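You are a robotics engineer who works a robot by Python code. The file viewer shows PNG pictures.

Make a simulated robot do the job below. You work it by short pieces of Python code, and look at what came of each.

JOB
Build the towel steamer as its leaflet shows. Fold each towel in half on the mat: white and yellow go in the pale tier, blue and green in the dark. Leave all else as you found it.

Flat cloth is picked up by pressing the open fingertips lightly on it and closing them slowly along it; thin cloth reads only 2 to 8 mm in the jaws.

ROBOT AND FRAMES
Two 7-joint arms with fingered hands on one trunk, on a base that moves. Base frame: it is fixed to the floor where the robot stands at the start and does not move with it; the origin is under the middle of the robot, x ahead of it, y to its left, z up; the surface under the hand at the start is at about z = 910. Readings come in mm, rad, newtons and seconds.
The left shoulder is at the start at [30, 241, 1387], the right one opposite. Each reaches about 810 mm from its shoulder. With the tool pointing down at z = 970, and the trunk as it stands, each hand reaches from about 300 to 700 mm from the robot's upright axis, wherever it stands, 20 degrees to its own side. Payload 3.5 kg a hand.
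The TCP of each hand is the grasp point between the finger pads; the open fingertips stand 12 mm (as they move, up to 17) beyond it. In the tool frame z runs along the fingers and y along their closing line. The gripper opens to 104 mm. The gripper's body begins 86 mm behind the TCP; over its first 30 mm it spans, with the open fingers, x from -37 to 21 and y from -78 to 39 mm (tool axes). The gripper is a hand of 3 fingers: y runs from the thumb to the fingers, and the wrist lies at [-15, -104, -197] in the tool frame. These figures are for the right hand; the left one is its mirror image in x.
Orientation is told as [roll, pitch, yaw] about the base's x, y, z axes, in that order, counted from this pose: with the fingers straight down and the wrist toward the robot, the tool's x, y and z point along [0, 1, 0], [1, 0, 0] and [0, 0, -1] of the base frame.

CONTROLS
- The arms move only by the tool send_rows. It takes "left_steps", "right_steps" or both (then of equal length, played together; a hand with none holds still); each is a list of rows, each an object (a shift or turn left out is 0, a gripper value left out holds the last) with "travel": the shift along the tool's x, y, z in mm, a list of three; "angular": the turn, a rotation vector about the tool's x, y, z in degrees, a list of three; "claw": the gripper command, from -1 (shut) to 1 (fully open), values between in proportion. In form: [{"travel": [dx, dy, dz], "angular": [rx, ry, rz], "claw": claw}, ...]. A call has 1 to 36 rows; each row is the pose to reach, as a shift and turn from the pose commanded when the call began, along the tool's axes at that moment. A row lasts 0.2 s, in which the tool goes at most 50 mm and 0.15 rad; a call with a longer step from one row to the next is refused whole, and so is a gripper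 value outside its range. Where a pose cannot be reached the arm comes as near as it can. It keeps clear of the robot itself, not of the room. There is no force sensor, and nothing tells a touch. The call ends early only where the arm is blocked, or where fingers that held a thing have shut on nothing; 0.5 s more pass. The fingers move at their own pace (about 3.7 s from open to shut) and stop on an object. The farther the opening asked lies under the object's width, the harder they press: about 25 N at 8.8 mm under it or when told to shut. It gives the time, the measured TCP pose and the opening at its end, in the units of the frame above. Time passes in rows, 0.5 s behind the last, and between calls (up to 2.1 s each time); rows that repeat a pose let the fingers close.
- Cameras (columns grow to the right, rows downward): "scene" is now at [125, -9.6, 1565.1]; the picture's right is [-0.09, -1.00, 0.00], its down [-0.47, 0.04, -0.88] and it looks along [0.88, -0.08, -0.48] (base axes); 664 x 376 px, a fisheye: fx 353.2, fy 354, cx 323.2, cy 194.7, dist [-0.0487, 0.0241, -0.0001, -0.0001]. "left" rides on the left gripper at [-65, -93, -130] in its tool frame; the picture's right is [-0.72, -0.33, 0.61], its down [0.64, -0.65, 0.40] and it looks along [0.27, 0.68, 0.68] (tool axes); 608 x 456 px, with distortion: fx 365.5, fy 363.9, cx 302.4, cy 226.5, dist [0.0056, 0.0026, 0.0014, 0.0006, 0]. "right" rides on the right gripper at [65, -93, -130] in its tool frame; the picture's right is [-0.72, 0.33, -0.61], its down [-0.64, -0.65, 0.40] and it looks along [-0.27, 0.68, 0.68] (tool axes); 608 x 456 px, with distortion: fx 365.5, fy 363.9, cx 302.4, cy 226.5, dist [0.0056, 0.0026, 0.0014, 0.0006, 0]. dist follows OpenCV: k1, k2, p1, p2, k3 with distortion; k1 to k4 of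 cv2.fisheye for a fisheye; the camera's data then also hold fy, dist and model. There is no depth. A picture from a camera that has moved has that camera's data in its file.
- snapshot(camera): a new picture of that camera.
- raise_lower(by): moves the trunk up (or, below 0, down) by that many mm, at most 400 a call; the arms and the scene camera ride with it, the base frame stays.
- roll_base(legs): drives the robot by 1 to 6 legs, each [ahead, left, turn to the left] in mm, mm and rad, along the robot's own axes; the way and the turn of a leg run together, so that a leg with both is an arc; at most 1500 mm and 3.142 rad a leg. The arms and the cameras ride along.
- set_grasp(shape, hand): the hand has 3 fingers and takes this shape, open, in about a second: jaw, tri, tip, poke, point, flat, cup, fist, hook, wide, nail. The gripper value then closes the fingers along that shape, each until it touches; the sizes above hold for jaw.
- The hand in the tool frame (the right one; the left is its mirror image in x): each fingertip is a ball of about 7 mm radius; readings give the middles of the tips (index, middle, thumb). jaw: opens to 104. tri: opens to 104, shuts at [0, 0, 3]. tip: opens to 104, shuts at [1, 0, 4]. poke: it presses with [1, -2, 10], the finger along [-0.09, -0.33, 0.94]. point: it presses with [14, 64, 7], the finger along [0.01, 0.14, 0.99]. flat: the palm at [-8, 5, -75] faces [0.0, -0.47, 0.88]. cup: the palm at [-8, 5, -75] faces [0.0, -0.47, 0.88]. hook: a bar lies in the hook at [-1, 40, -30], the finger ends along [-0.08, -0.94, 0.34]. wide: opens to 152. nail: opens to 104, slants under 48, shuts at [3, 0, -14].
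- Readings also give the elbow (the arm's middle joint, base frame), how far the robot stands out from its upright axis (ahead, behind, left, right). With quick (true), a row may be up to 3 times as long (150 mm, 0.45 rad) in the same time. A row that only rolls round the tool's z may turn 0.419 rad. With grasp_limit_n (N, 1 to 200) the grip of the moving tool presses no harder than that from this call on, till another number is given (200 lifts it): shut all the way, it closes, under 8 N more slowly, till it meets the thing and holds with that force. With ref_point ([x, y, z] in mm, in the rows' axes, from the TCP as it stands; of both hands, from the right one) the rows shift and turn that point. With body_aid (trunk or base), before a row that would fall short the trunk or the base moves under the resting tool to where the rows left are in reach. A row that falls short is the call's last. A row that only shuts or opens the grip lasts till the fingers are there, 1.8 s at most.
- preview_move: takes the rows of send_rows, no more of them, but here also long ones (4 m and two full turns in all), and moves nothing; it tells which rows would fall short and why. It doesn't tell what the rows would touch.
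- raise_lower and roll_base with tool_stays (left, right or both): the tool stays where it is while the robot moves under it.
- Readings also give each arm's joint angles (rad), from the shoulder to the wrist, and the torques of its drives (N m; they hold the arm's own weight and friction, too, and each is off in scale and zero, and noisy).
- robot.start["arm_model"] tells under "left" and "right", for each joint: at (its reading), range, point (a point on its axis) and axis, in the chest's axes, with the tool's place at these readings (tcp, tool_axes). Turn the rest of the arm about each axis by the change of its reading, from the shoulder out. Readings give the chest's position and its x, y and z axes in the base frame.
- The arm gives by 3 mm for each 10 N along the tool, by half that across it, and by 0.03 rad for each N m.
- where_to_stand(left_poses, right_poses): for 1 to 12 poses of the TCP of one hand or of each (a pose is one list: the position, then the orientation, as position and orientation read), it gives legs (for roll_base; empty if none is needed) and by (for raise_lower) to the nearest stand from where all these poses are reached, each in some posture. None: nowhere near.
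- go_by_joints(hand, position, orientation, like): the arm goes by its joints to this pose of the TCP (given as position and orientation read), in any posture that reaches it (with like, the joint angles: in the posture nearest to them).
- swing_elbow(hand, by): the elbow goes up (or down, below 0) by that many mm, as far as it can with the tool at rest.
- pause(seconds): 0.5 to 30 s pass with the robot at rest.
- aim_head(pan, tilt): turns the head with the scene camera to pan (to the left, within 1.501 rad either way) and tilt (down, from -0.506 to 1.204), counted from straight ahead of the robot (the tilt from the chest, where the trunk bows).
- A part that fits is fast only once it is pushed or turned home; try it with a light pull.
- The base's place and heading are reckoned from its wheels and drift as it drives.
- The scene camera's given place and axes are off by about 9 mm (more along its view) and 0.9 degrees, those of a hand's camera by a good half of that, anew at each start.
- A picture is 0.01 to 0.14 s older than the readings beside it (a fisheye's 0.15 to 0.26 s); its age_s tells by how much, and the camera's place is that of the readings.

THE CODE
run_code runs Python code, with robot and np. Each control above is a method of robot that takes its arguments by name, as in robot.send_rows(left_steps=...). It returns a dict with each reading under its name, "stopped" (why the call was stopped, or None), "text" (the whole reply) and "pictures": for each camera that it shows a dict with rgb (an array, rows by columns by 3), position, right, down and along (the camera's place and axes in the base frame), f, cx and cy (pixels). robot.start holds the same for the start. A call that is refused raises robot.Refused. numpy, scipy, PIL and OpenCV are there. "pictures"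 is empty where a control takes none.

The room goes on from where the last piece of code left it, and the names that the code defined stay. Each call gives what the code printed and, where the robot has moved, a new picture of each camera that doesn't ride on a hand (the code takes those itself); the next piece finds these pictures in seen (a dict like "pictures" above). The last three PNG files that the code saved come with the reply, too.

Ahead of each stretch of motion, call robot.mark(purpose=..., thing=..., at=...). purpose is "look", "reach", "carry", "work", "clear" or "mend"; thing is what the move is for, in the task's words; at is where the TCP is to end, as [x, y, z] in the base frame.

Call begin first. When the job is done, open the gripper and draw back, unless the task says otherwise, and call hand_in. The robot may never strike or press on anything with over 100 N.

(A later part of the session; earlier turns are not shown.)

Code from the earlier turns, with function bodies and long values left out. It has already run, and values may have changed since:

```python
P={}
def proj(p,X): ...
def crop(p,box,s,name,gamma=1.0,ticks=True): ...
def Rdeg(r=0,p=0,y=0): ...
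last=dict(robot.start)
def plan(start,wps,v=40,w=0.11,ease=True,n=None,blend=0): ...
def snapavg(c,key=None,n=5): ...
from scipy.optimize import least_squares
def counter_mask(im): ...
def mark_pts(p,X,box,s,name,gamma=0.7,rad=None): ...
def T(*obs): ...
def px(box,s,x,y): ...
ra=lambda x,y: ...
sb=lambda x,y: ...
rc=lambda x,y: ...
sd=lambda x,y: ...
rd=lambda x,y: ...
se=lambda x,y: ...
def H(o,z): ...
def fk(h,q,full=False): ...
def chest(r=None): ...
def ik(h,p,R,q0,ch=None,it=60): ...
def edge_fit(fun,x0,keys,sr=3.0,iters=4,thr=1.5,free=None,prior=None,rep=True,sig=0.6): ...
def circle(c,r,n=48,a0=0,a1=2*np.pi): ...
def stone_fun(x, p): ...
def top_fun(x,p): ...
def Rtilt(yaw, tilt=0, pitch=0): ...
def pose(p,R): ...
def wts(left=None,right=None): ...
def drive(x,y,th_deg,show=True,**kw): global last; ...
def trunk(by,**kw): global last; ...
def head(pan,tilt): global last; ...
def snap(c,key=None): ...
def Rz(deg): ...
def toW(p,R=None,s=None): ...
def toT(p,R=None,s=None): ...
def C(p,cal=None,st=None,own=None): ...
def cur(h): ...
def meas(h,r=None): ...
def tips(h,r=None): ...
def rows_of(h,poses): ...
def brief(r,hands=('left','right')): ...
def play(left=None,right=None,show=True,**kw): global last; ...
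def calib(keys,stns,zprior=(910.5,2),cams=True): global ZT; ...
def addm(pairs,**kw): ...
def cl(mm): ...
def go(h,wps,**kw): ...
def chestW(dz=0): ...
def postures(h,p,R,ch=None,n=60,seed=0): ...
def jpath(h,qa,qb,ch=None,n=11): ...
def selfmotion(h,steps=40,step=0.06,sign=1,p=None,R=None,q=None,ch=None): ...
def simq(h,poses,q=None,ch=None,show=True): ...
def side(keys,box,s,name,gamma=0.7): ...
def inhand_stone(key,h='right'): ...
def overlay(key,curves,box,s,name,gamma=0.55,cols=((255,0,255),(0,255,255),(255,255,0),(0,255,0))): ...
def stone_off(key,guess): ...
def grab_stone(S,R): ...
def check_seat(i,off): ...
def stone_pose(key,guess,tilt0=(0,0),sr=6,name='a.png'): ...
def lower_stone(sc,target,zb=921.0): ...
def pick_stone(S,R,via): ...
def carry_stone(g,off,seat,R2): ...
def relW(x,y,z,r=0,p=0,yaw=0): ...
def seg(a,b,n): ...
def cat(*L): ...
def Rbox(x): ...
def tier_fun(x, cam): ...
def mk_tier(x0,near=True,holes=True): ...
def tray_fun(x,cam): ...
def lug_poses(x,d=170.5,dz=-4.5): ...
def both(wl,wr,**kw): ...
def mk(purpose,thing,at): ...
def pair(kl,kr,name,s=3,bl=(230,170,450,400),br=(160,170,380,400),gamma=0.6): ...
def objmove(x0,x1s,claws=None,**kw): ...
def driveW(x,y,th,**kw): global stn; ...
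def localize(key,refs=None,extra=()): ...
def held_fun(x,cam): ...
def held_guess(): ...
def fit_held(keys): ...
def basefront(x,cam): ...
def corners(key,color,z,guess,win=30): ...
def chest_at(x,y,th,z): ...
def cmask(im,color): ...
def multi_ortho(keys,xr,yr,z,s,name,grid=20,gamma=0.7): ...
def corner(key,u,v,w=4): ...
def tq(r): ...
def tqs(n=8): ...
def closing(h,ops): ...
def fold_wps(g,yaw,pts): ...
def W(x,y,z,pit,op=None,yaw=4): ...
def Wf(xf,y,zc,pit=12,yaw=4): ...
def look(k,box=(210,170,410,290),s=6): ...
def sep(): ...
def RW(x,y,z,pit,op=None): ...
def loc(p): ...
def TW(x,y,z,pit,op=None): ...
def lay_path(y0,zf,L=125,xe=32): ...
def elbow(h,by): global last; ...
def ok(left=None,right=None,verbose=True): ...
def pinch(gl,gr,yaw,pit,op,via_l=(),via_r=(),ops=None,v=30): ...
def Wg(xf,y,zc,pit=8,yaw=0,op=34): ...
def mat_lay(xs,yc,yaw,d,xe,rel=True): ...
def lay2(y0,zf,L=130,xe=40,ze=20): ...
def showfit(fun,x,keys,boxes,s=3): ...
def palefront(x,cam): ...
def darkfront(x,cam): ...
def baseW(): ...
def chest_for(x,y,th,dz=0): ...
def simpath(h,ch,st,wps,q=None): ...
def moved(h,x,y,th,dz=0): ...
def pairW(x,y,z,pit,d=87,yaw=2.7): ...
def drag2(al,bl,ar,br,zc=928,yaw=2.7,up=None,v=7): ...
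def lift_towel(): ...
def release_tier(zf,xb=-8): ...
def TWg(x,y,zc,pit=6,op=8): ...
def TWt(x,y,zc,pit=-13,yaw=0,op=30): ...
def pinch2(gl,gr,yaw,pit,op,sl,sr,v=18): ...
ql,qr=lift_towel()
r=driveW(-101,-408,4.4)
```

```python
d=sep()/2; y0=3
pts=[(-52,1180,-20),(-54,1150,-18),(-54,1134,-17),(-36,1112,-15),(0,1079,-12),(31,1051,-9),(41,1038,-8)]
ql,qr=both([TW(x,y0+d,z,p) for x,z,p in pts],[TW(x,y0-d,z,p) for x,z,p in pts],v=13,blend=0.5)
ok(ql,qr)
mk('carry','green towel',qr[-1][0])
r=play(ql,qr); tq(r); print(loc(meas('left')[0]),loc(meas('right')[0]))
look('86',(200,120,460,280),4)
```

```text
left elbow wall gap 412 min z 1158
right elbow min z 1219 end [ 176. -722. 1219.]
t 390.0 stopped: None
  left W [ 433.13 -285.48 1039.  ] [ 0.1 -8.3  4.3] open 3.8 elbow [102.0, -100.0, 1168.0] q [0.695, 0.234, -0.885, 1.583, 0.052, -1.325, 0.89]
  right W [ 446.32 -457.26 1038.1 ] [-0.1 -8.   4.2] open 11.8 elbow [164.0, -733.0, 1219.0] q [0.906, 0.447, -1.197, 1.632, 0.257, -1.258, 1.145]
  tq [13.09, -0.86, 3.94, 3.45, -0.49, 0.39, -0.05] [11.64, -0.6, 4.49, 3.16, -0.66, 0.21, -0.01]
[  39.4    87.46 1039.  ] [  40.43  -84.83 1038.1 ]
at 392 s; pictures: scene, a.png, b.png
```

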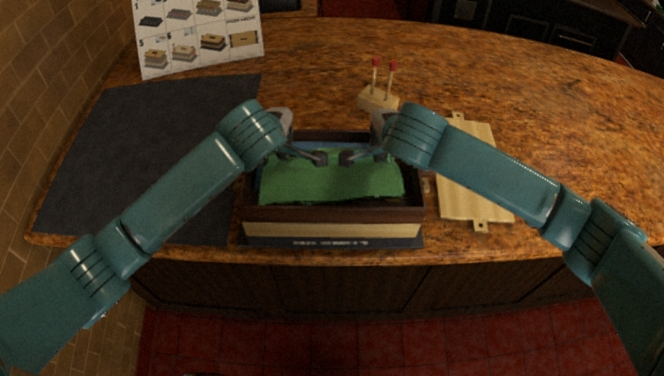

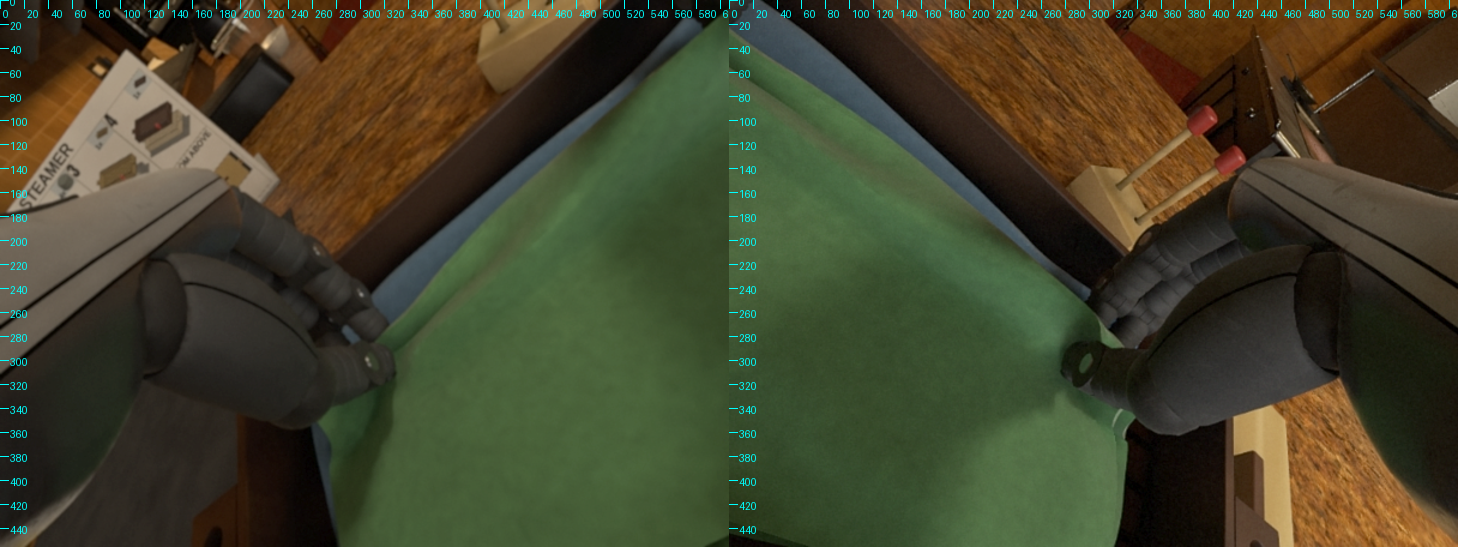

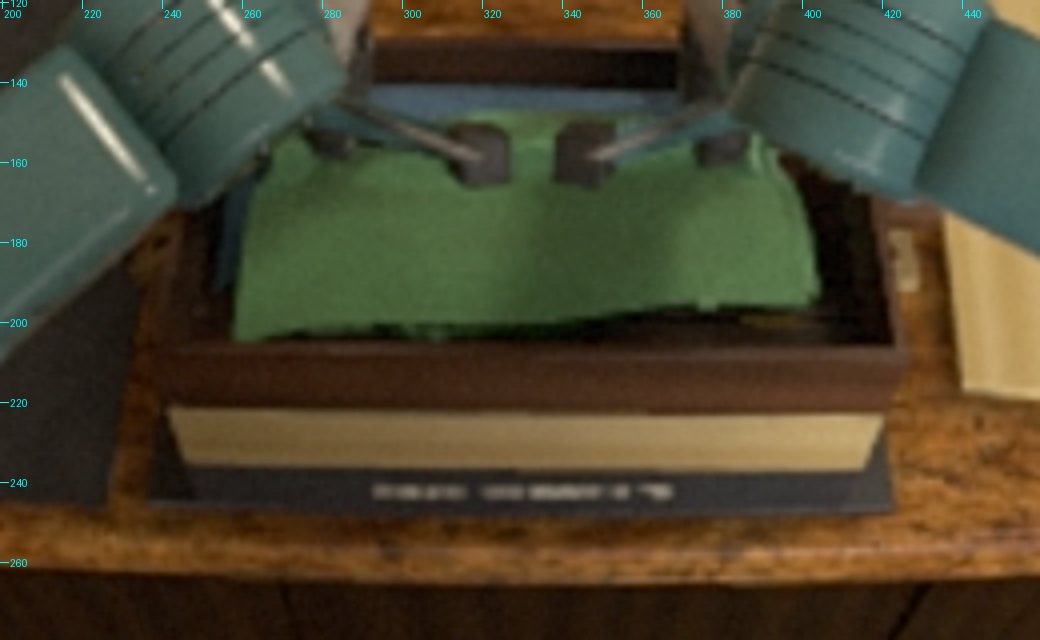

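```python
ql,qr=release_tier(1017,-6)
ok(ql,qr)
mk('clear','green towel',qr[-1][0])
r=play(ql,qr); tq(r)
look('87',(200,120,460,280),4)
multi_ortho(['l87','r87','s87'],(300,500),(-540,-210),1024,3,'d.png')
```

```text
left elbow wall gap 442 min z 1169
right elbow min z 1219 end [ 195. -724. 1251.]
t 395.9 stopped: None
  left W [ 386.48 -288.67 1105.6 ] [-0.1  6.1  4.2] open 29.1 elbow [129.0, -105.0, 1194.0] q [0.815, 0.208, -0.791, 1.716, 0.328, -1.737, 0.815]
  right W [ 399.57 -460.25 1105.  ] [0.1 6.  4.2] open 30.4 elbow [183.0, -735.0, 1248.0] q [1.019, 0.452, -1.08, 1.768, 0.607, -1.592, 1.045]
  tq [14.24, -2.12, 4.3, 2.64, -0.39, 0.45, -0.06] [11.92, -0.74, 4.53, 3.23, -0.42, 0.15, -0.03]
at 396 s; pictures: scene, a.png, b.png, d.png
```

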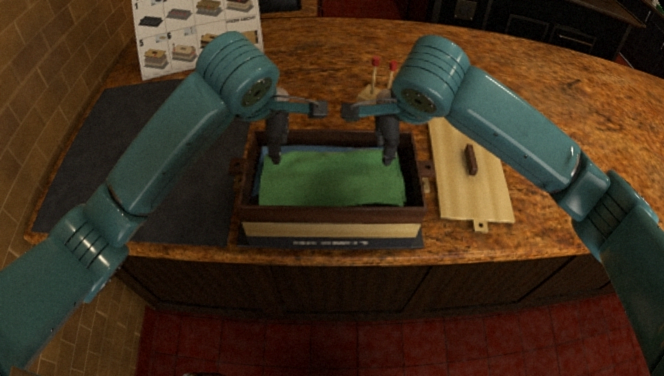

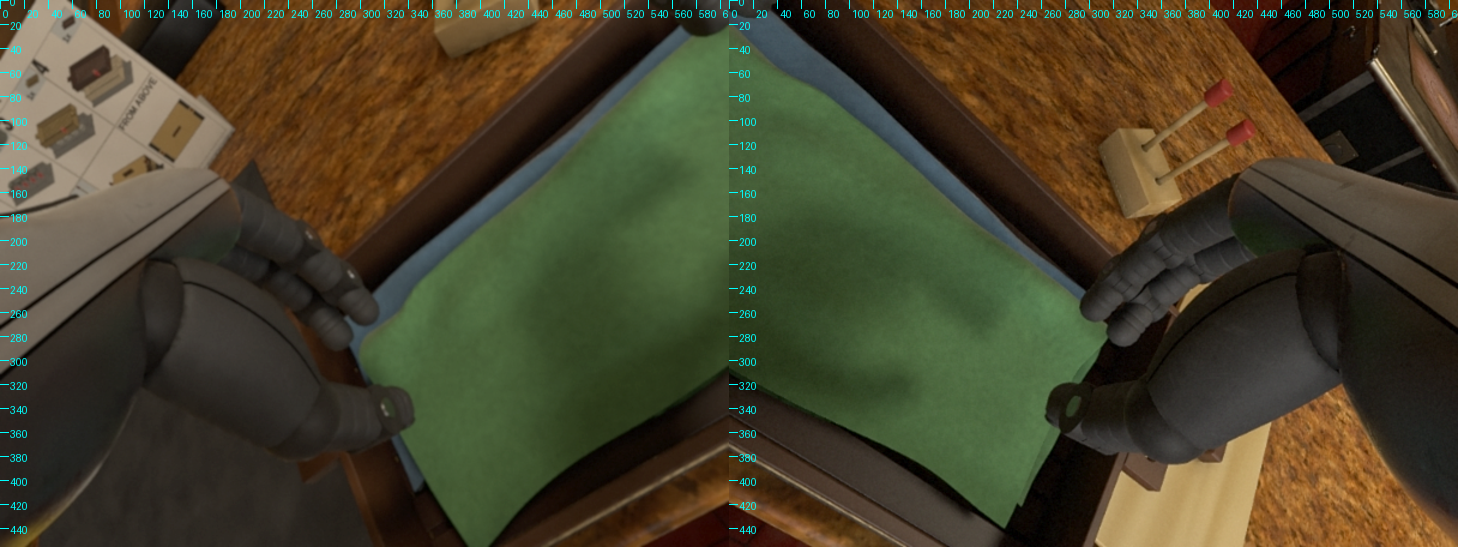

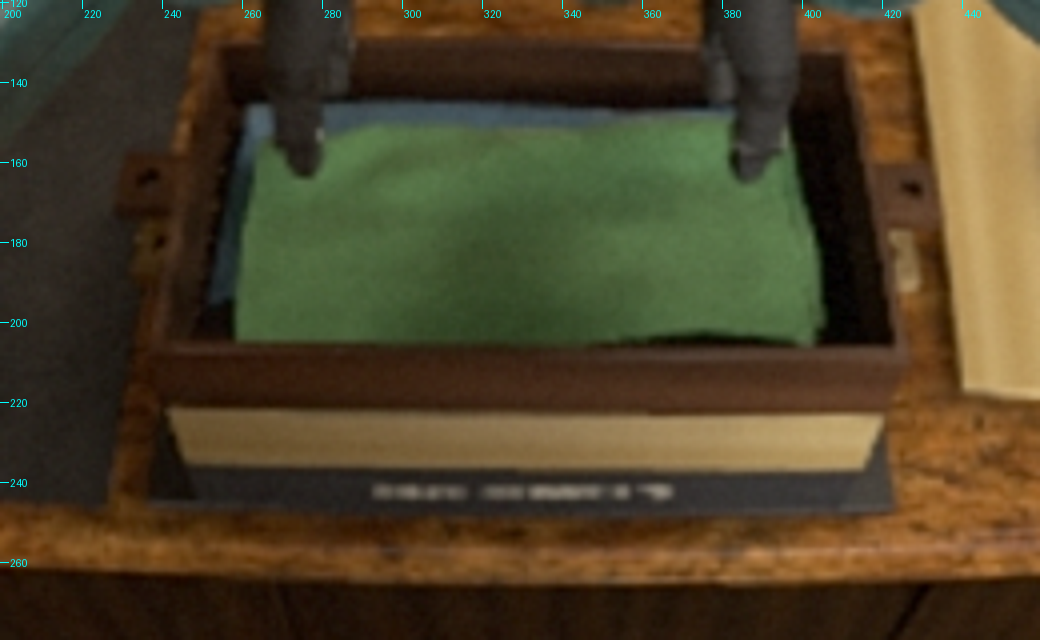

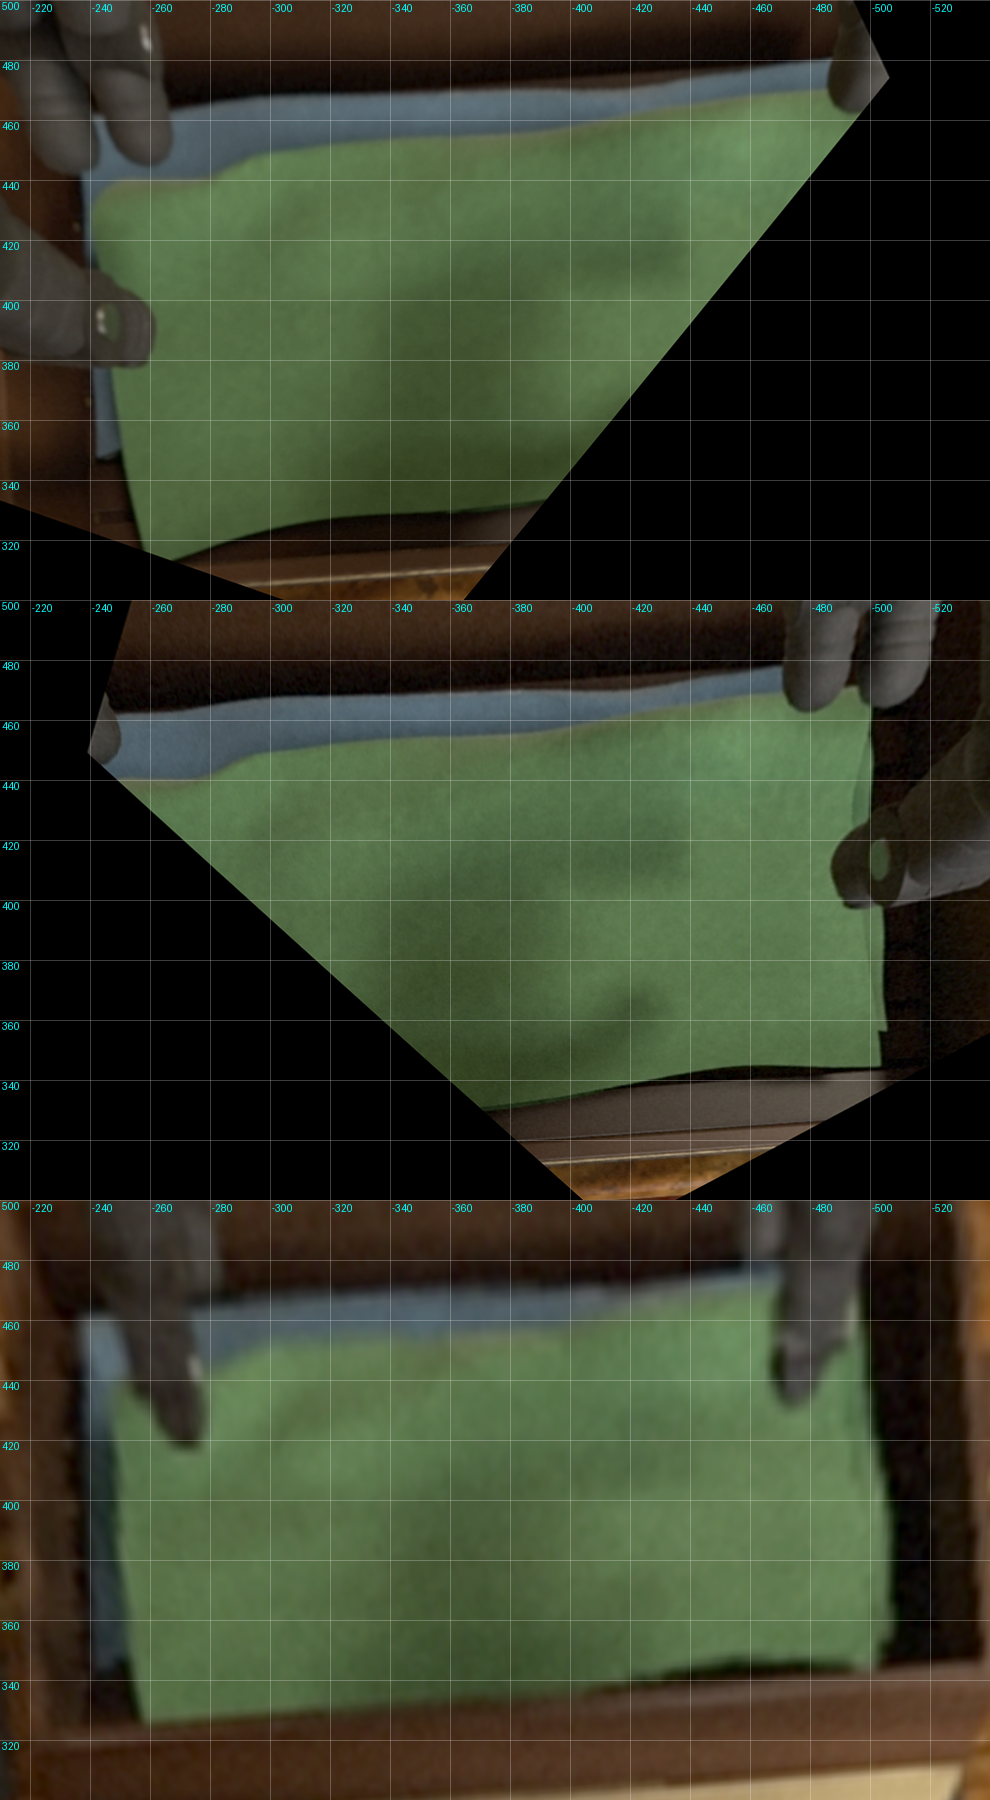

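```python
crop(P['s87'],(420,100,530,245),7,'a.png',0.8)
crop(P['s55'],(145,135,255,300),6,'b.png',0.8)
crop(P['s57'],(420,120,530,275),6,'c.png',0.8)
```

```text
at 396 s; pictures: a.png, b.png, c.png
```

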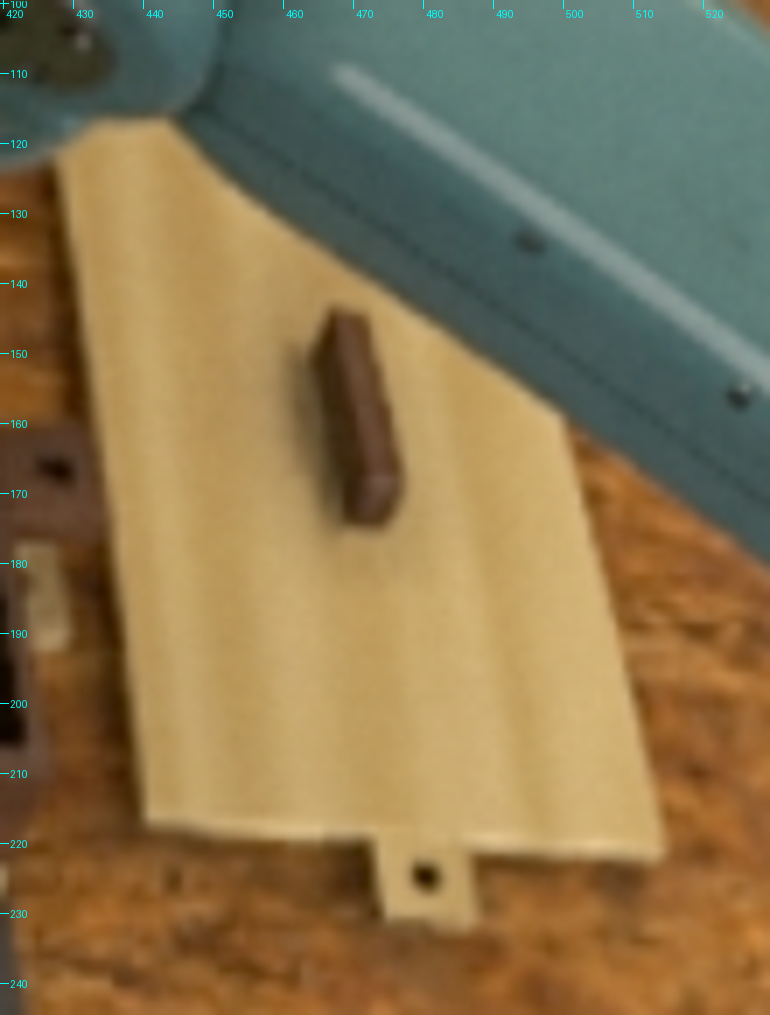

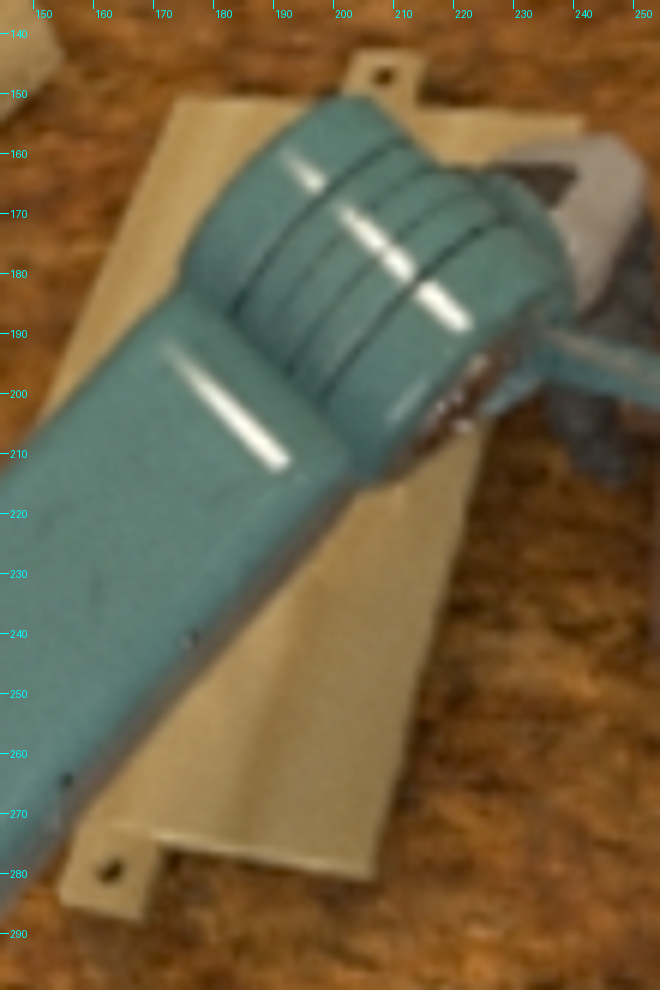

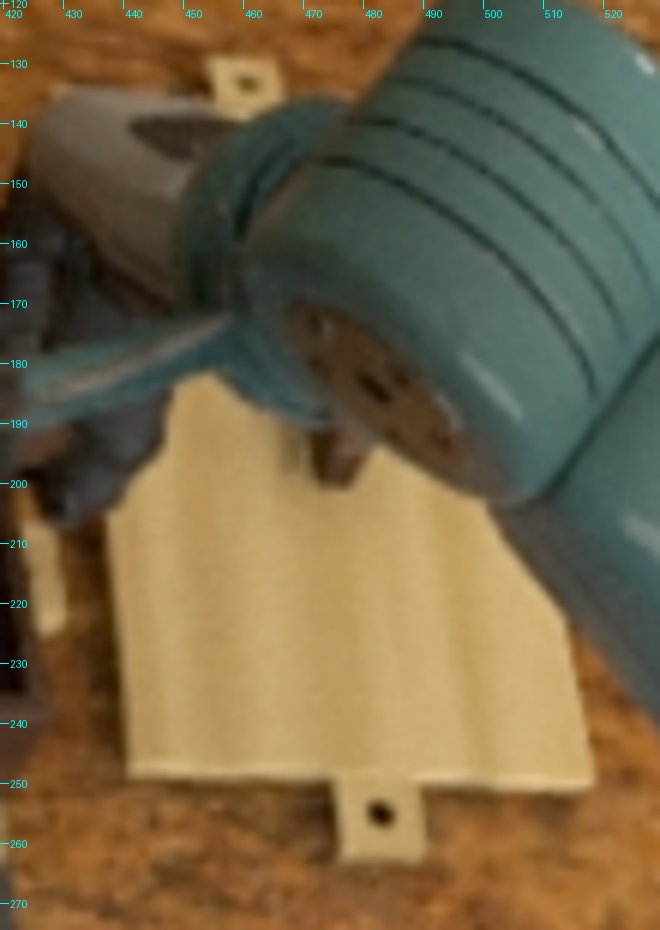

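```python
print('near hole',T(('s87',480,224.3),('s55',162.5,279),('s57',482.3,254.6)))
print('far hole',T(('s55',208.3,146.6),('s57',460.3,133)))
print('near right corner',T(('s87',514,221),('s55',206.5,279.5),('s57',518,249.5)))
crop(P['r48'],(280,340,380,456),7,'a.png',0.8)
crop(P['r69'],(250,350,350,456),7,'b.png',0.8)
crop(P['s56'],(125,145,245,295),6,'c.png',0.8)
```

```text
near hole (array([ 376.69, -690.17,  926.17]), [0.4, 1.2, 1.0])
far hole (array([ 714.04, -693.2 ,  927.02]), [0.0, 0.0])
near right corner (array([ 391.75, -780.47,  923.  ]), [0.6, 0.8, 1.0])
at 396 s; pictures: a.png, b.png, c.png
```

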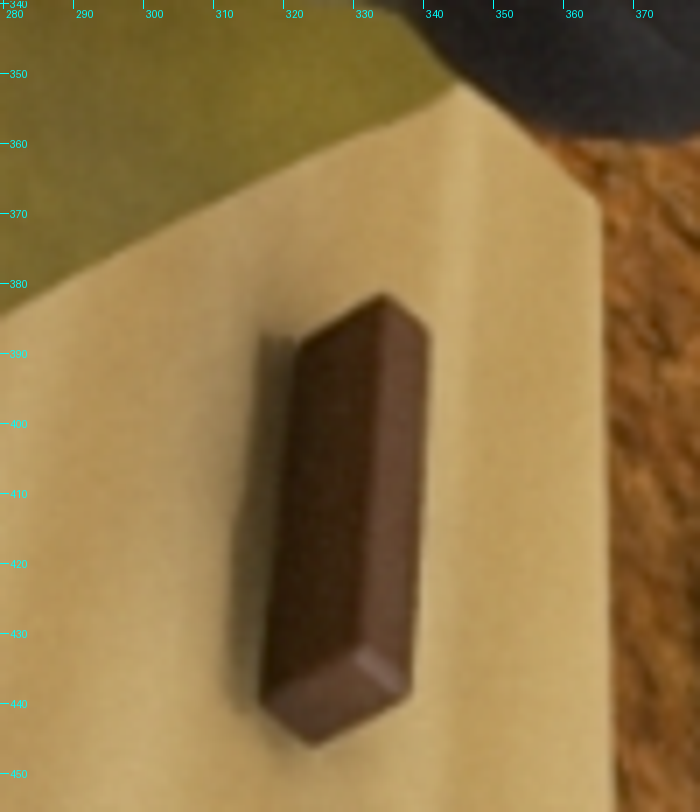

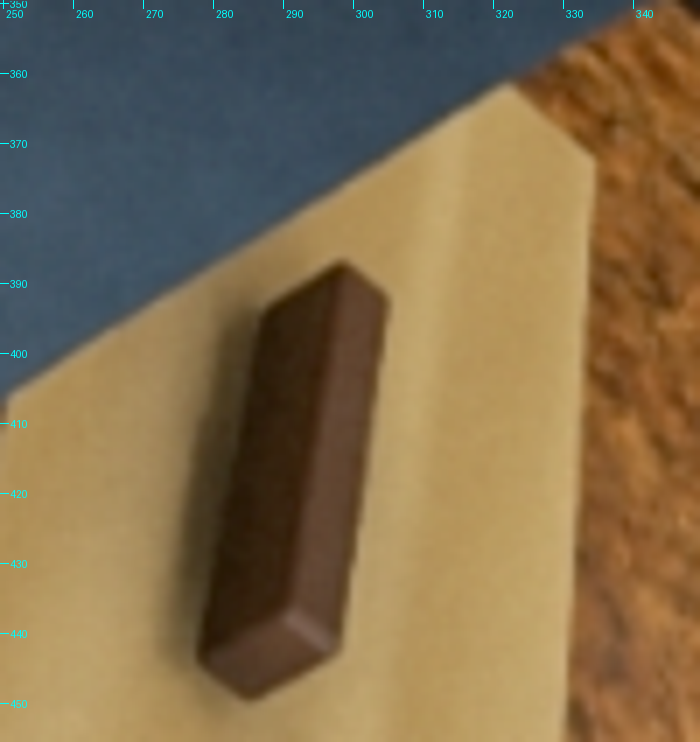

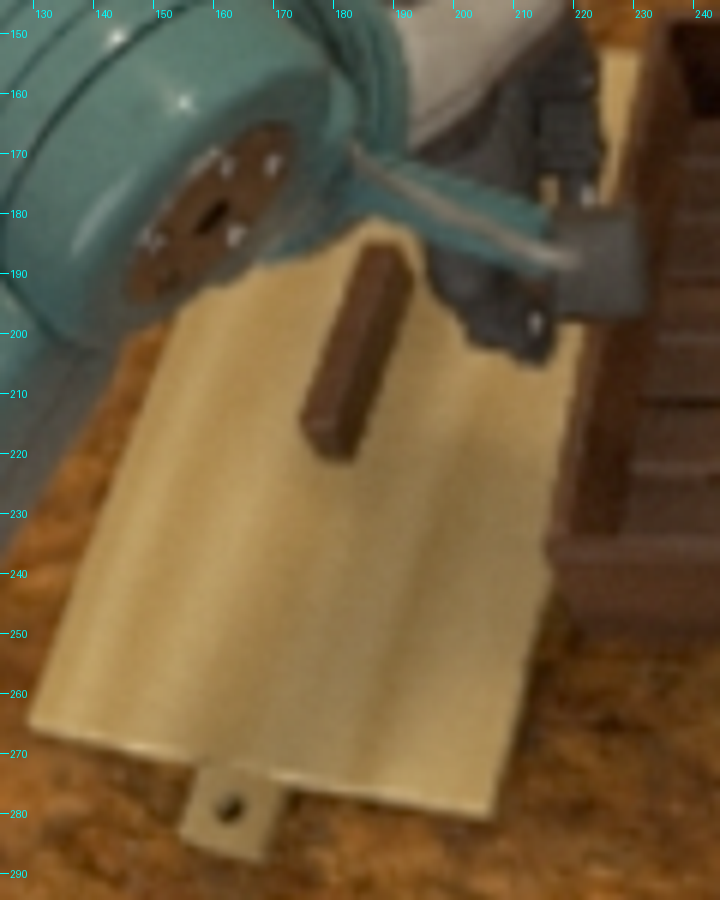

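```python
def lidpts(x):
    cx,cy,z,a,hl,hw,hh=x; Q=Rz(a); o=np.array([cx,cy,z])
    D={'tfl':[hl,hw,hh],'tfr':[hl,-hw,hh],'tnl':[-hl,hw,hh],'tnr':[-hl,-hw,hh],'bnl':[-hl,hw,0],'bnr':[-hl,-hw,0],'bfl':[hl,hw,0],'FR':[155,-90,0],'hn':[-169,0,0],'hf':[169,0,0]}
    return {k:o+Q@v for k,v in D.items()}
obs=[('r48','tfl',334.2,381.5),('r48','tfr',340.8,387.1),('r48','tnl',330.6,432.1),('r48','tnr',338.4,438.4),('r48','bnl',316.6,439.5),('r48','bnr',324.1,446.2),('r48','bfl',322.2,388.8),('r48','FR',365.5,369.1),
('r69','tfl',298.5,386.6),('r69','tfr',305.1,392.1),('r69','tnl',290.9,436.8),('r69','tnr',298.4,442.4),('r69','bnl',277.6,443.8),('r69','bnr',285.2,449.8),('r69','bfl',287.1,393.9),('r69','FR',334.6,372.4),
('s87','hn',480,224.3),('s55','hn',162.5,279),('s57','hn',482.3,254.6),('s55','hf',208.3,146.6),('s57','hf',460.3,133),('s56','hn',162.3,278.7),('s56','tfl',184.8,184.3),('s56','tfr',190.5,185),('s56','bnr',183,221)]
def res(x):
    D=lidpts(x); return np.concatenate([proj(C(k),D[n][None])[0]-[u,v] for k,n,u,v in obs])
o=least_squares(res,[545,-692,926,-0.5,40,8,24],loss='soft_l1'); xl=o.x; print(xl.round(2),np.round(o.fun,1))
print({k:v for k,v in last.items() if 'joint' in k or 'stands' in k})
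```

```text
[ 544.68 -691.78  926.57   -0.5    38.32    6.71   23.9 ] [ 0.3 -0.2  0.3 -0.   0.1 -0.1 -0.1  0.  -0.3  0.1 -0.2 -0.3 -0.2 -0.1  0.7 -1.1  0.1  0.2  0.   0.1 -0.4 -0.3 -0.3  0.  -0.1  0.1 -0.2 -0.1  0.1  0.1  1.  -0.5  0.3  0.4 -0.2 -0.2  0.1  0.9  0.
  0.2  0.   0.2  0.1  0.2  0.4  0.2  0.2 -0.1  0.4  0.6]
{'left_joint angles': [0.815, 0.208, -0.791, 1.716, 0.328, -1.737, 0.815], 'left_joint torques': [14.24, -2.12, 4.3, 2.64, -0.39, 0.45, -0.06], 'right_joint angles': [1.019, 0.452, -1.08, 1.768, 0.607, -1.592, 1.045], 'right_joint torques': [11.92, -0.74, 4.53, 3.23, -0.42, 0.15, -0.03], "left joints allow a turn about the tool's z of": [2.094, -0.524], "right joints allow a turn about the tool's z of": [1.92, -2.269], 'stands out': [560.0, 240.0, 350.0, 420.0]}
at 396 s; pictures: none, as the robot has not moved
```

```python
def lid_wps():
    g=np.array([xl[0],xl[1],939.]); R1=Rdeg(0,0,89.5); 
    return [([520,-660,1110],Rdeg(0,0,65)),(g+[0,0,70],R1),(g,R1)],[(g+[0,0,110],R1),([500,-600,1098],Rdeg(0,0,60)),([400,-375.5,1098],Rdeg(0,0,4.05)),([400,-375.5,1072],Rdeg(0,0,4.05))]
def trace(h,ch,st,wps,q=None):
    q=np.array(last[h+'_joint angles'] if q is None else q,float); Qs=[]; E=[]; w=0
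    for p,R,c in plan(st,wps,v=25):
        q,e,a,el=ik(h,p,R,q,ch); Qs.append(q); E.append(el); w=max(w,e)
    Qs=np.array(Qs); print(h,'worst',round(w,1),'qmin',Qs.min(0).round(2),'qmax',Qs.max(0).round(2),'elbow',np.array(E).min(0).round(),np.array(E).max(0).round()); return q
for b in ((10,-520,4),(30,-540,4),(20,-570,4),(30,-560,12)):
    print(b); ch=chest_for(*b); A_,B_=lid_wps()
    q=trace('right',ch,moved('right',*b),A_); q=trace('right',ch,(A_[-1][0],A_[-1][1],0),B_,q)
    trace('left',ch,moved('left',*b),[W(410,-135,1135,0,30,4)])
```

```text
(10, -520, 4)
right worst 0.3 qmin [ 0.96  0.42 -1.08  0.67  0.62 -1.57 -1.55] qmax [ 1.02  0.77 -1.    1.81  1.69 -1.11  1.02] elbow [ 271. -932. 1232.] [ 305. -836. 1276.]
right worst 0.1 qmin [ 0.93 -0.13 -1.34  0.71  0.23 -1.82 -1.53] qmax [ 1.03  0.71 -1.01  1.9   1.69 -1.06  1.39] elbow [ 280. -915. 1213.] [ 307. -669. 1269.]
left worst 0.2 qmin [ 0.26  0.23 -0.78  1.73  0.33 -1.74  0.57] qmax [ 0.81  1.02 -0.15  2.16  0.81 -1.4   0.81] elbow [  65. -209. 1188.] [ 240.  -15. 1241.]
(30, -540, 4)
right worst 0.2 qmin [ 0.9   0.46 -1.08  0.9   0.61 -1.58 -1.41] qmax [ 1.02  0.78 -1.02  1.83  1.66 -1.09  1.02] elbow [ 289. -953. 1223.] [ 325. -867. 1274.]
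right worst 0.1 qmin [ 0.9  -0.2  -1.37  0.92  0.2  -1.85 -1.39] qmax [ 1.02  0.71 -1.04  1.94  1.66 -1.05  1.41] elbow [ 297. -934. 1212.] [ 326. -668. 1265.]
left worst 0.2 qmin [ 0.08  0.23 -0.78  1.73  0.33 -1.75  0.56] qmax [ 0.81  1.11 -0.    2.19  0.87 -1.33  0.81] elbow [  56. -229. 1187.] [ 260.  -22. 1258.]
(20, -570, 4)
right worst 0.2 qmin [ 0.93  0.39 -1.08  0.81  0.61 -1.58 -1.4 ] qmax [ 1.03  0.68 -1.05  1.8   1.64 -1.1   1.02] elbow [ 295. -959. 1225.] [ 315. -879. 1270.]
right worst 0.1 qmin [ 0.94 -0.3  -1.37  0.83  0.22 -1.78 -1.38] qmax [ 1.05  0.61 -1.05  1.83  1.64 -1.06  1.41] elbow [ 284. -939. 1226.] [ 323. -672. 1264.]
left worst 0.2 qmin [ 0.08  0.23 -0.78  1.73  0.33 -1.74  0.47] qmax [ 0.81  1.13  0.03  2.12  0.93 -1.27  0.81] elbow [  45. -259. 1188.] [ 250.  -49. 1265.]
(30, -560, 12)
right worst 0.1 qmin [ 0.8   0.47 -1.08  1.14  0.61 -1.58 -1.26] qmax [ 1.02  0.95 -1.    1.91  1.68 -1.02  1.02] elbow [ 314. -978. 1224.] [ 367. -845. 1283.]
right worst 0.1 qmin [ 0.8  -0.14 -1.32  1.16  0.19 -1.91 -1.24] qmax [ 0.97  0.88 -1.01  2.03  1.68 -1.    1.47] elbow [ 320. -960. 1209.] [ 357. -666. 1273.]
left worst 0.1 qmin [ 0.44  0.23 -0.78  1.73  0.34 -1.73  0.4 ] qmax [ 0.81  0.94 -0.28  2.03  0.85 -1.39  0.8 ] elbow [  52. -220. 1191.] [ 215.  -61. 1233.]
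at 396 s; pictures: none, as the robot has not moved
```

```python
mk('reach','lid',[xl[0],xl[1],939])
r=driveW(24,-518,4.2)
snapavg('scene','s88',3); localize('s88'); print(baseW())
g=np.array([xl[0],xl[1],939.]); R1=Rdeg(0,0,89.5)
qr=go('right',[([535,-665,1085],Rdeg(0,0,62),cl(44)),(g+[0,0,62],R1,cl(44)),(g+[0,0,42],R1,cl(44))],v=30,blend=0.6)
ql=go('left',[W(410,-135,1135,0,30,4)],v=25,n=len(qr))
ok(ql,qr)
r=play(ql,qr); tq(r)
look('89',(300,100,540,300),4)
```

```text
t 397.8 stopped: None
  left W [ 516.   -408.52 1105.1 ] [0.  6.1 4.1] open 29.1 elbow [256.0, -226.0, 1194.0] q [0.815, 0.208, -0.792, 1.716, 0.326, -1.735, 0.815]
  right W [ 528.18 -579.91 1104.  ] [0.  6.1 4. ] open 30.4 elbow [308.0, -856.0, 1248.0] q [1.019, 0.452, -1.082, 1.766, 0.606, -1.592, 1.047]
  base [15.9, -520.7, 0.057] chest [26.7, -522.1, 1391.7]
s88-s2 n=102 0.03; s88-s3 n=52 0.04; s88-s4 n=22 0.04; s88-s5 n=65 0.03; s88-r1 n=55 0.03; s88-r2 n=11 0.04; 
stn {15: [0.8, 16.83, 1.24]} own {'s88': [-0.0, -0.21, -0.3, -0.13, -0.03, 0.02]}
(np.float64(19.947015413176363), np.float64(-513.2186889711098), np.float64(4.5044045554809555))
left elbow wall gap 360 min z 1187
right elbow min z 1241 end [ 299. -880. 1241.]
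t 402.2 stopped: None
  left W [ 409.95 -134.5  1135.1 ] [-0.1 -0.2  3.9] open 29.1 elbow [72.0, -19.0, 1243.0] q [0.19, 1.044, -0.099, 2.203, 0.817, -1.393, 0.588]
  right W [ 543.92 -691.53  982.  ] [ 0.2 -0.  89.4] open 42.6 elbow [285.0, -892.0, 1237.0] q [0.927, 0.571, -0.991, 1.009, 1.649, -1.21, -1.333]
  tq [8.07, 7.7, 5.44, 1.25, -0.36, 0.51, 0.0] [12.83, 2.6, 3.83, 3.36, 0.4, -0.07, 0.08]
at 402 s; pictures: scene, a.png, b.png
```

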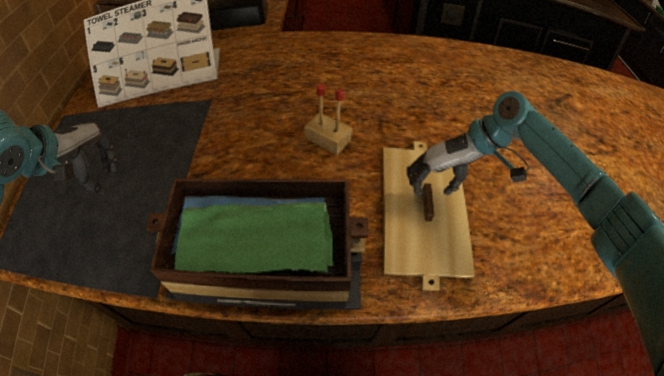

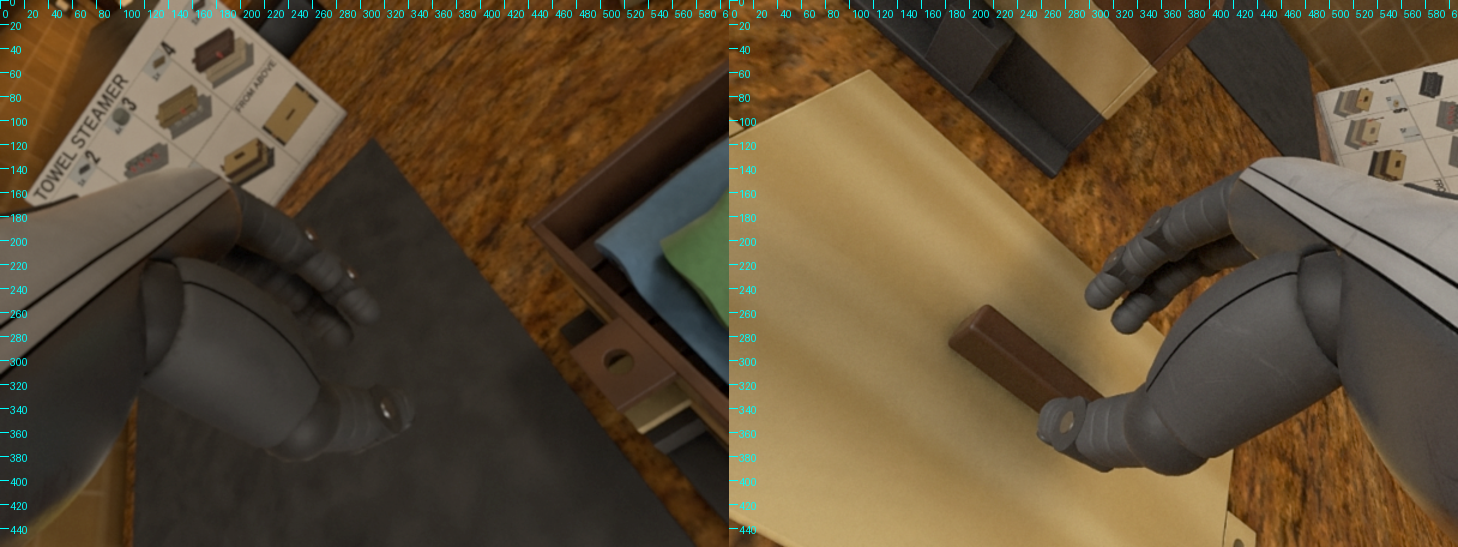

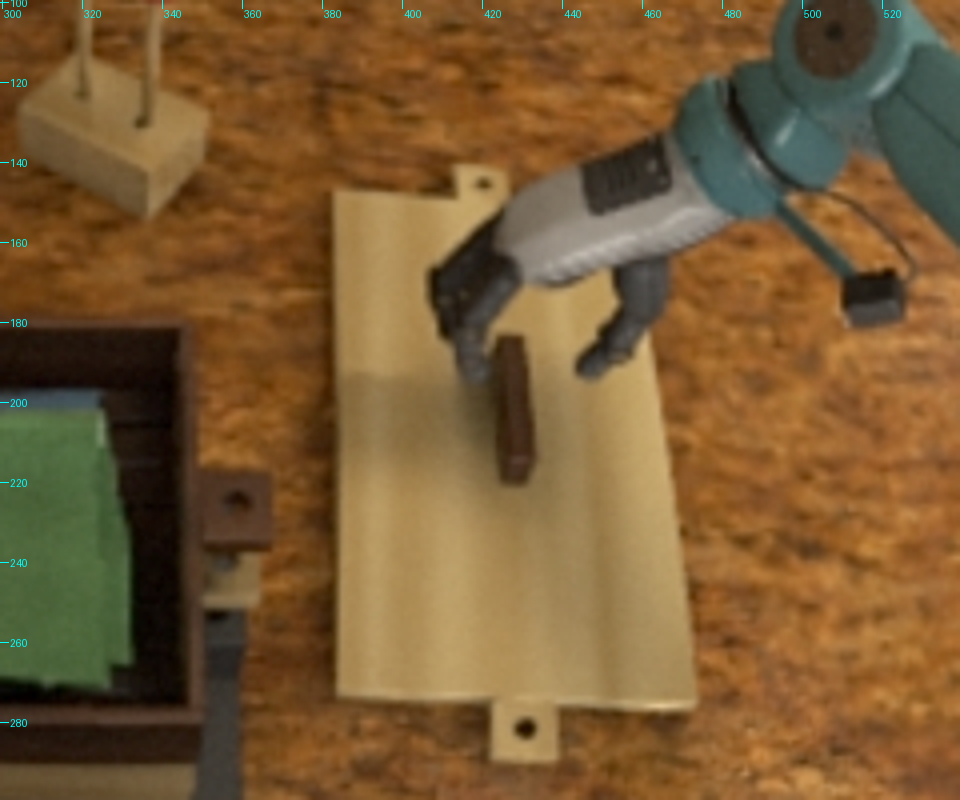

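```python
def lid_fun(x,cam):
    R=Rbox(x); hw,hl=x[6],x[7]; L=[]
    if cam['cam']=='right':
        L+=[seg([hw,-30,0],[hw,hl-5,0],30),seg([hw-5,hl,0],[22,hl,0],12),seg([-6.8,12,0],[-6.8,36,0],8),seg([6.8,5,24],[6.8,36,24],8),seg([-5,38.3,24],[5,38.3,24],4)]
        if x[3]>45: L+=[seg([20,-hl,0],[-5+60,-hl,0],6)]
    else:
        L+=[seg([hw,-hl+5,0],[hw,hl-5,0],30),seg([-hw,0,0],[-hw,hl-5,0],20),seg([hw-5,-hl,0],[22,-hl,0],8),circle([0,169,0],5.5,12),circle([0,-169,0],5.5,12)]
    X,Tg=cat(*L); return X@R.T+x[:3],Tg@R.T
x0=[xl[0],xl[1],926.6,89.5,0,0,90,155.3]
xa=edge_fit(lid_fun,x0,['r89'],sr=4,iters=5,free=[0,1,3])
xb=edge_fit(lid_fun,x0,['s89'],sr=2,iters=5,free=[0,1,3])
showfit(lid_fun,xa,['r89'],[(0,30,480,456)],2)
overlay('s89',[lid_fun(np.array(x0),C('s89'))[0]],(370,130,490,300),6,'b.png')
# dark tier from the left camera and the head camera
x0t=[400,-375.5,1049.8,4.05,0,0,90,155.3,169.2,5.45,46.5]
def tier_l(x,cam):
    R=Rbox(x); X,Tg=cat(seg([90,40,0],[90,150,0],20),seg([85,155.3,0],[22,155.3,0],12),circle([0,169.2,0],5.45,16),seg([84,40,0],[84,145,0],20)); return X@R.T+x[:3],Tg@R.T
xt=edge_fit(tier_l,x0t,['l89'],sr=4,iters=5,free=[0,1])
overlay('l89',[tier_l(xt,C('l89'))[0]],(420,50,608,400),3,'c.png')
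```

```text
fit [544.12, -695.31, 926.6, 89.5, 0.0, 0.0, 90.0, 155.3] n 47 med 0.08
fit [540.25, -690.79, 926.6, 89.73, 0.0, 0.0, 90.0, 155.3] n 82 med 0.24
fit [398.53, -375.39, 1049.8, 4.05, 0.0, 0.0, 90.0, 155.3, 169.2, 5.45, 46.5] n 61 med 0.19
at 402 s; pictures: a.png, b.png, c.png
```

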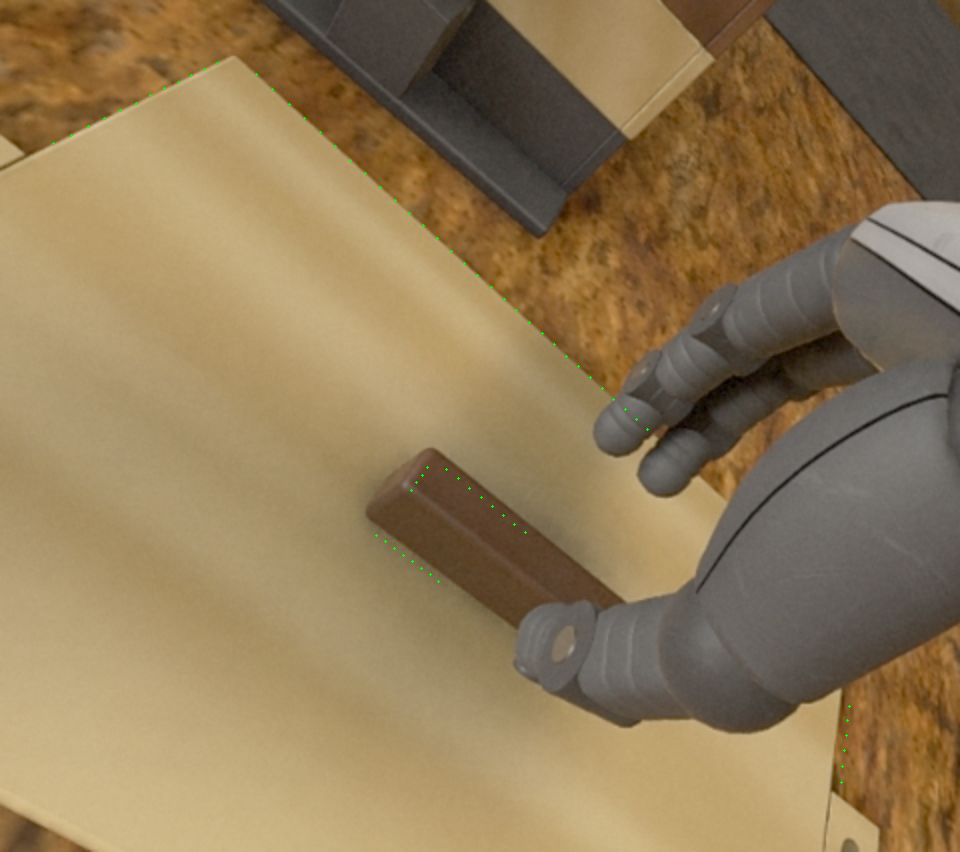

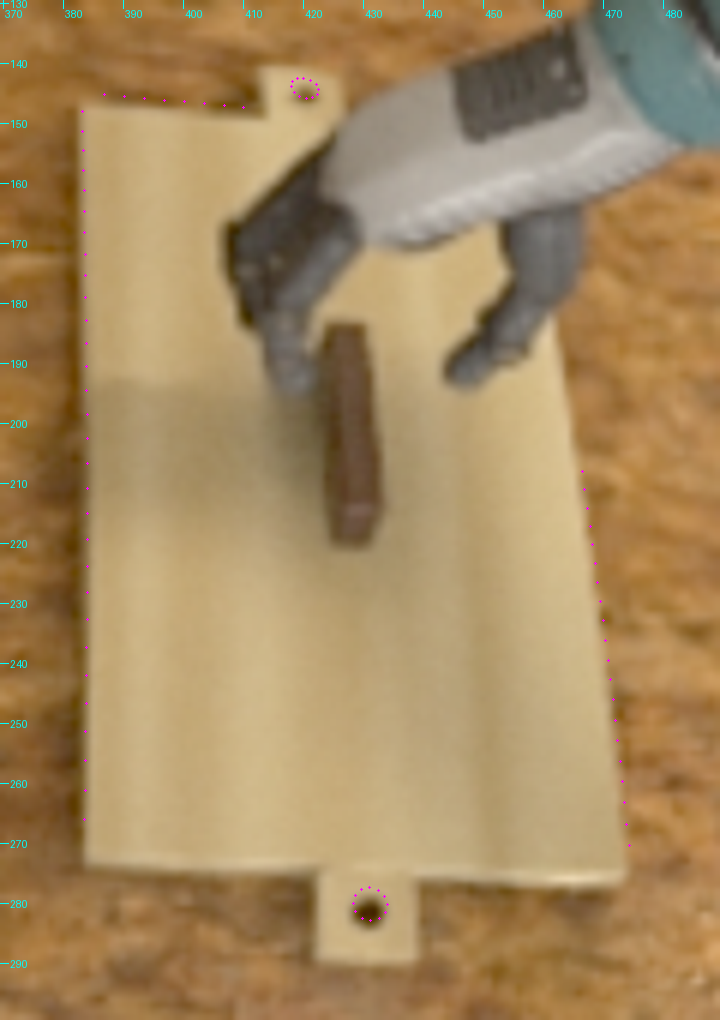

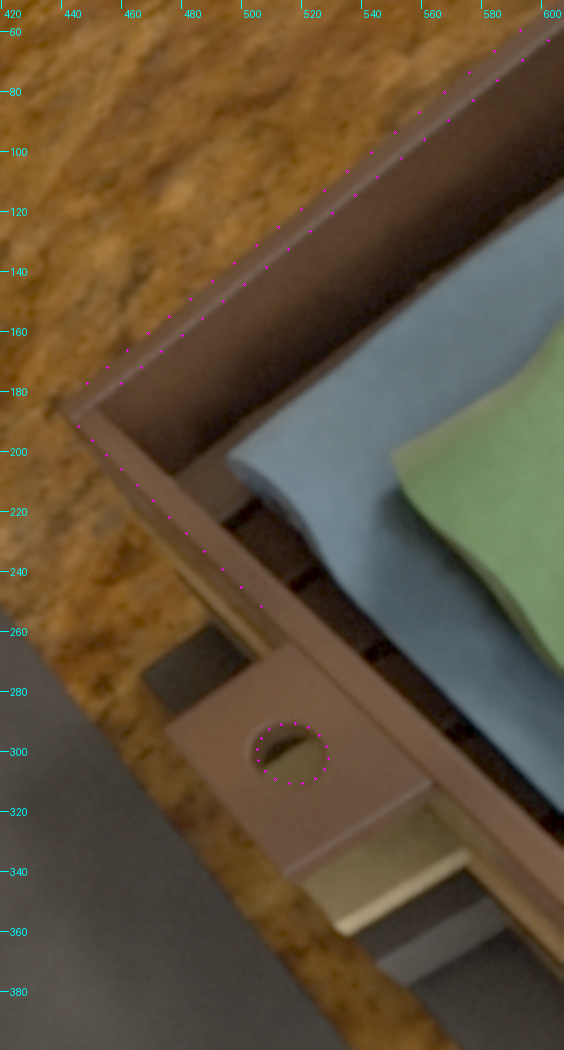

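```python
pts=[([90,155.3,0],117,58),([6.8,38.3,24],215.5,253),([-6.8,38.3,24],203.5,273),([-6.8,38.3,0],182.5,286.5),([0,-169.2,0],425,452),([16,-155.3,0],415.5,426)]
def res(y):
    R=Rz(y[3]); return np.concatenate([proj(C('r89'),(R@np.array(p,float)+y[:3])[None])[0]-[u,v] for p,u,v in pts])
o=least_squares(res,[545,-692,926,89.5]); print(o.x,o.fun.round(1))
x0=list(o.x)+[0,0,90,155.3]
xa=edge_fit(lid_fun,x0,['r89'],sr=3,iters=5,free=[0,1,2,3])
xb=edge_fit(lid_fun,x0,['s89'],sr=2,iters=5,free=[0,1,2,3])
showfit(lid_fun,xa,['r89'],[(0,30,480,456)],2)
crop(P['r89'],(380,400,480,456),8,'b.png',0.8); crop(P['r89'],(0,40,140,130),8,'c.png',0.8)
```

```text
[ 543.3  -690.44  923.08   89.83] [ 0.6 -1.1  0.6  0.7 -1.   0.3  0.5  0.4 -0.3  3.1 -0.6 -4. ]
fit [542.78, -691.48, 923.22, 89.71, 0.0, 0.0, 90.0, 155.3] n 58 med 0.16
fit [543.74, -691.72, 923.01, 89.81, 0.0, 0.0, 90.0, 155.3] n 82 med 0.19
at 402 s; pictures: a.png, b.png, c.png
```

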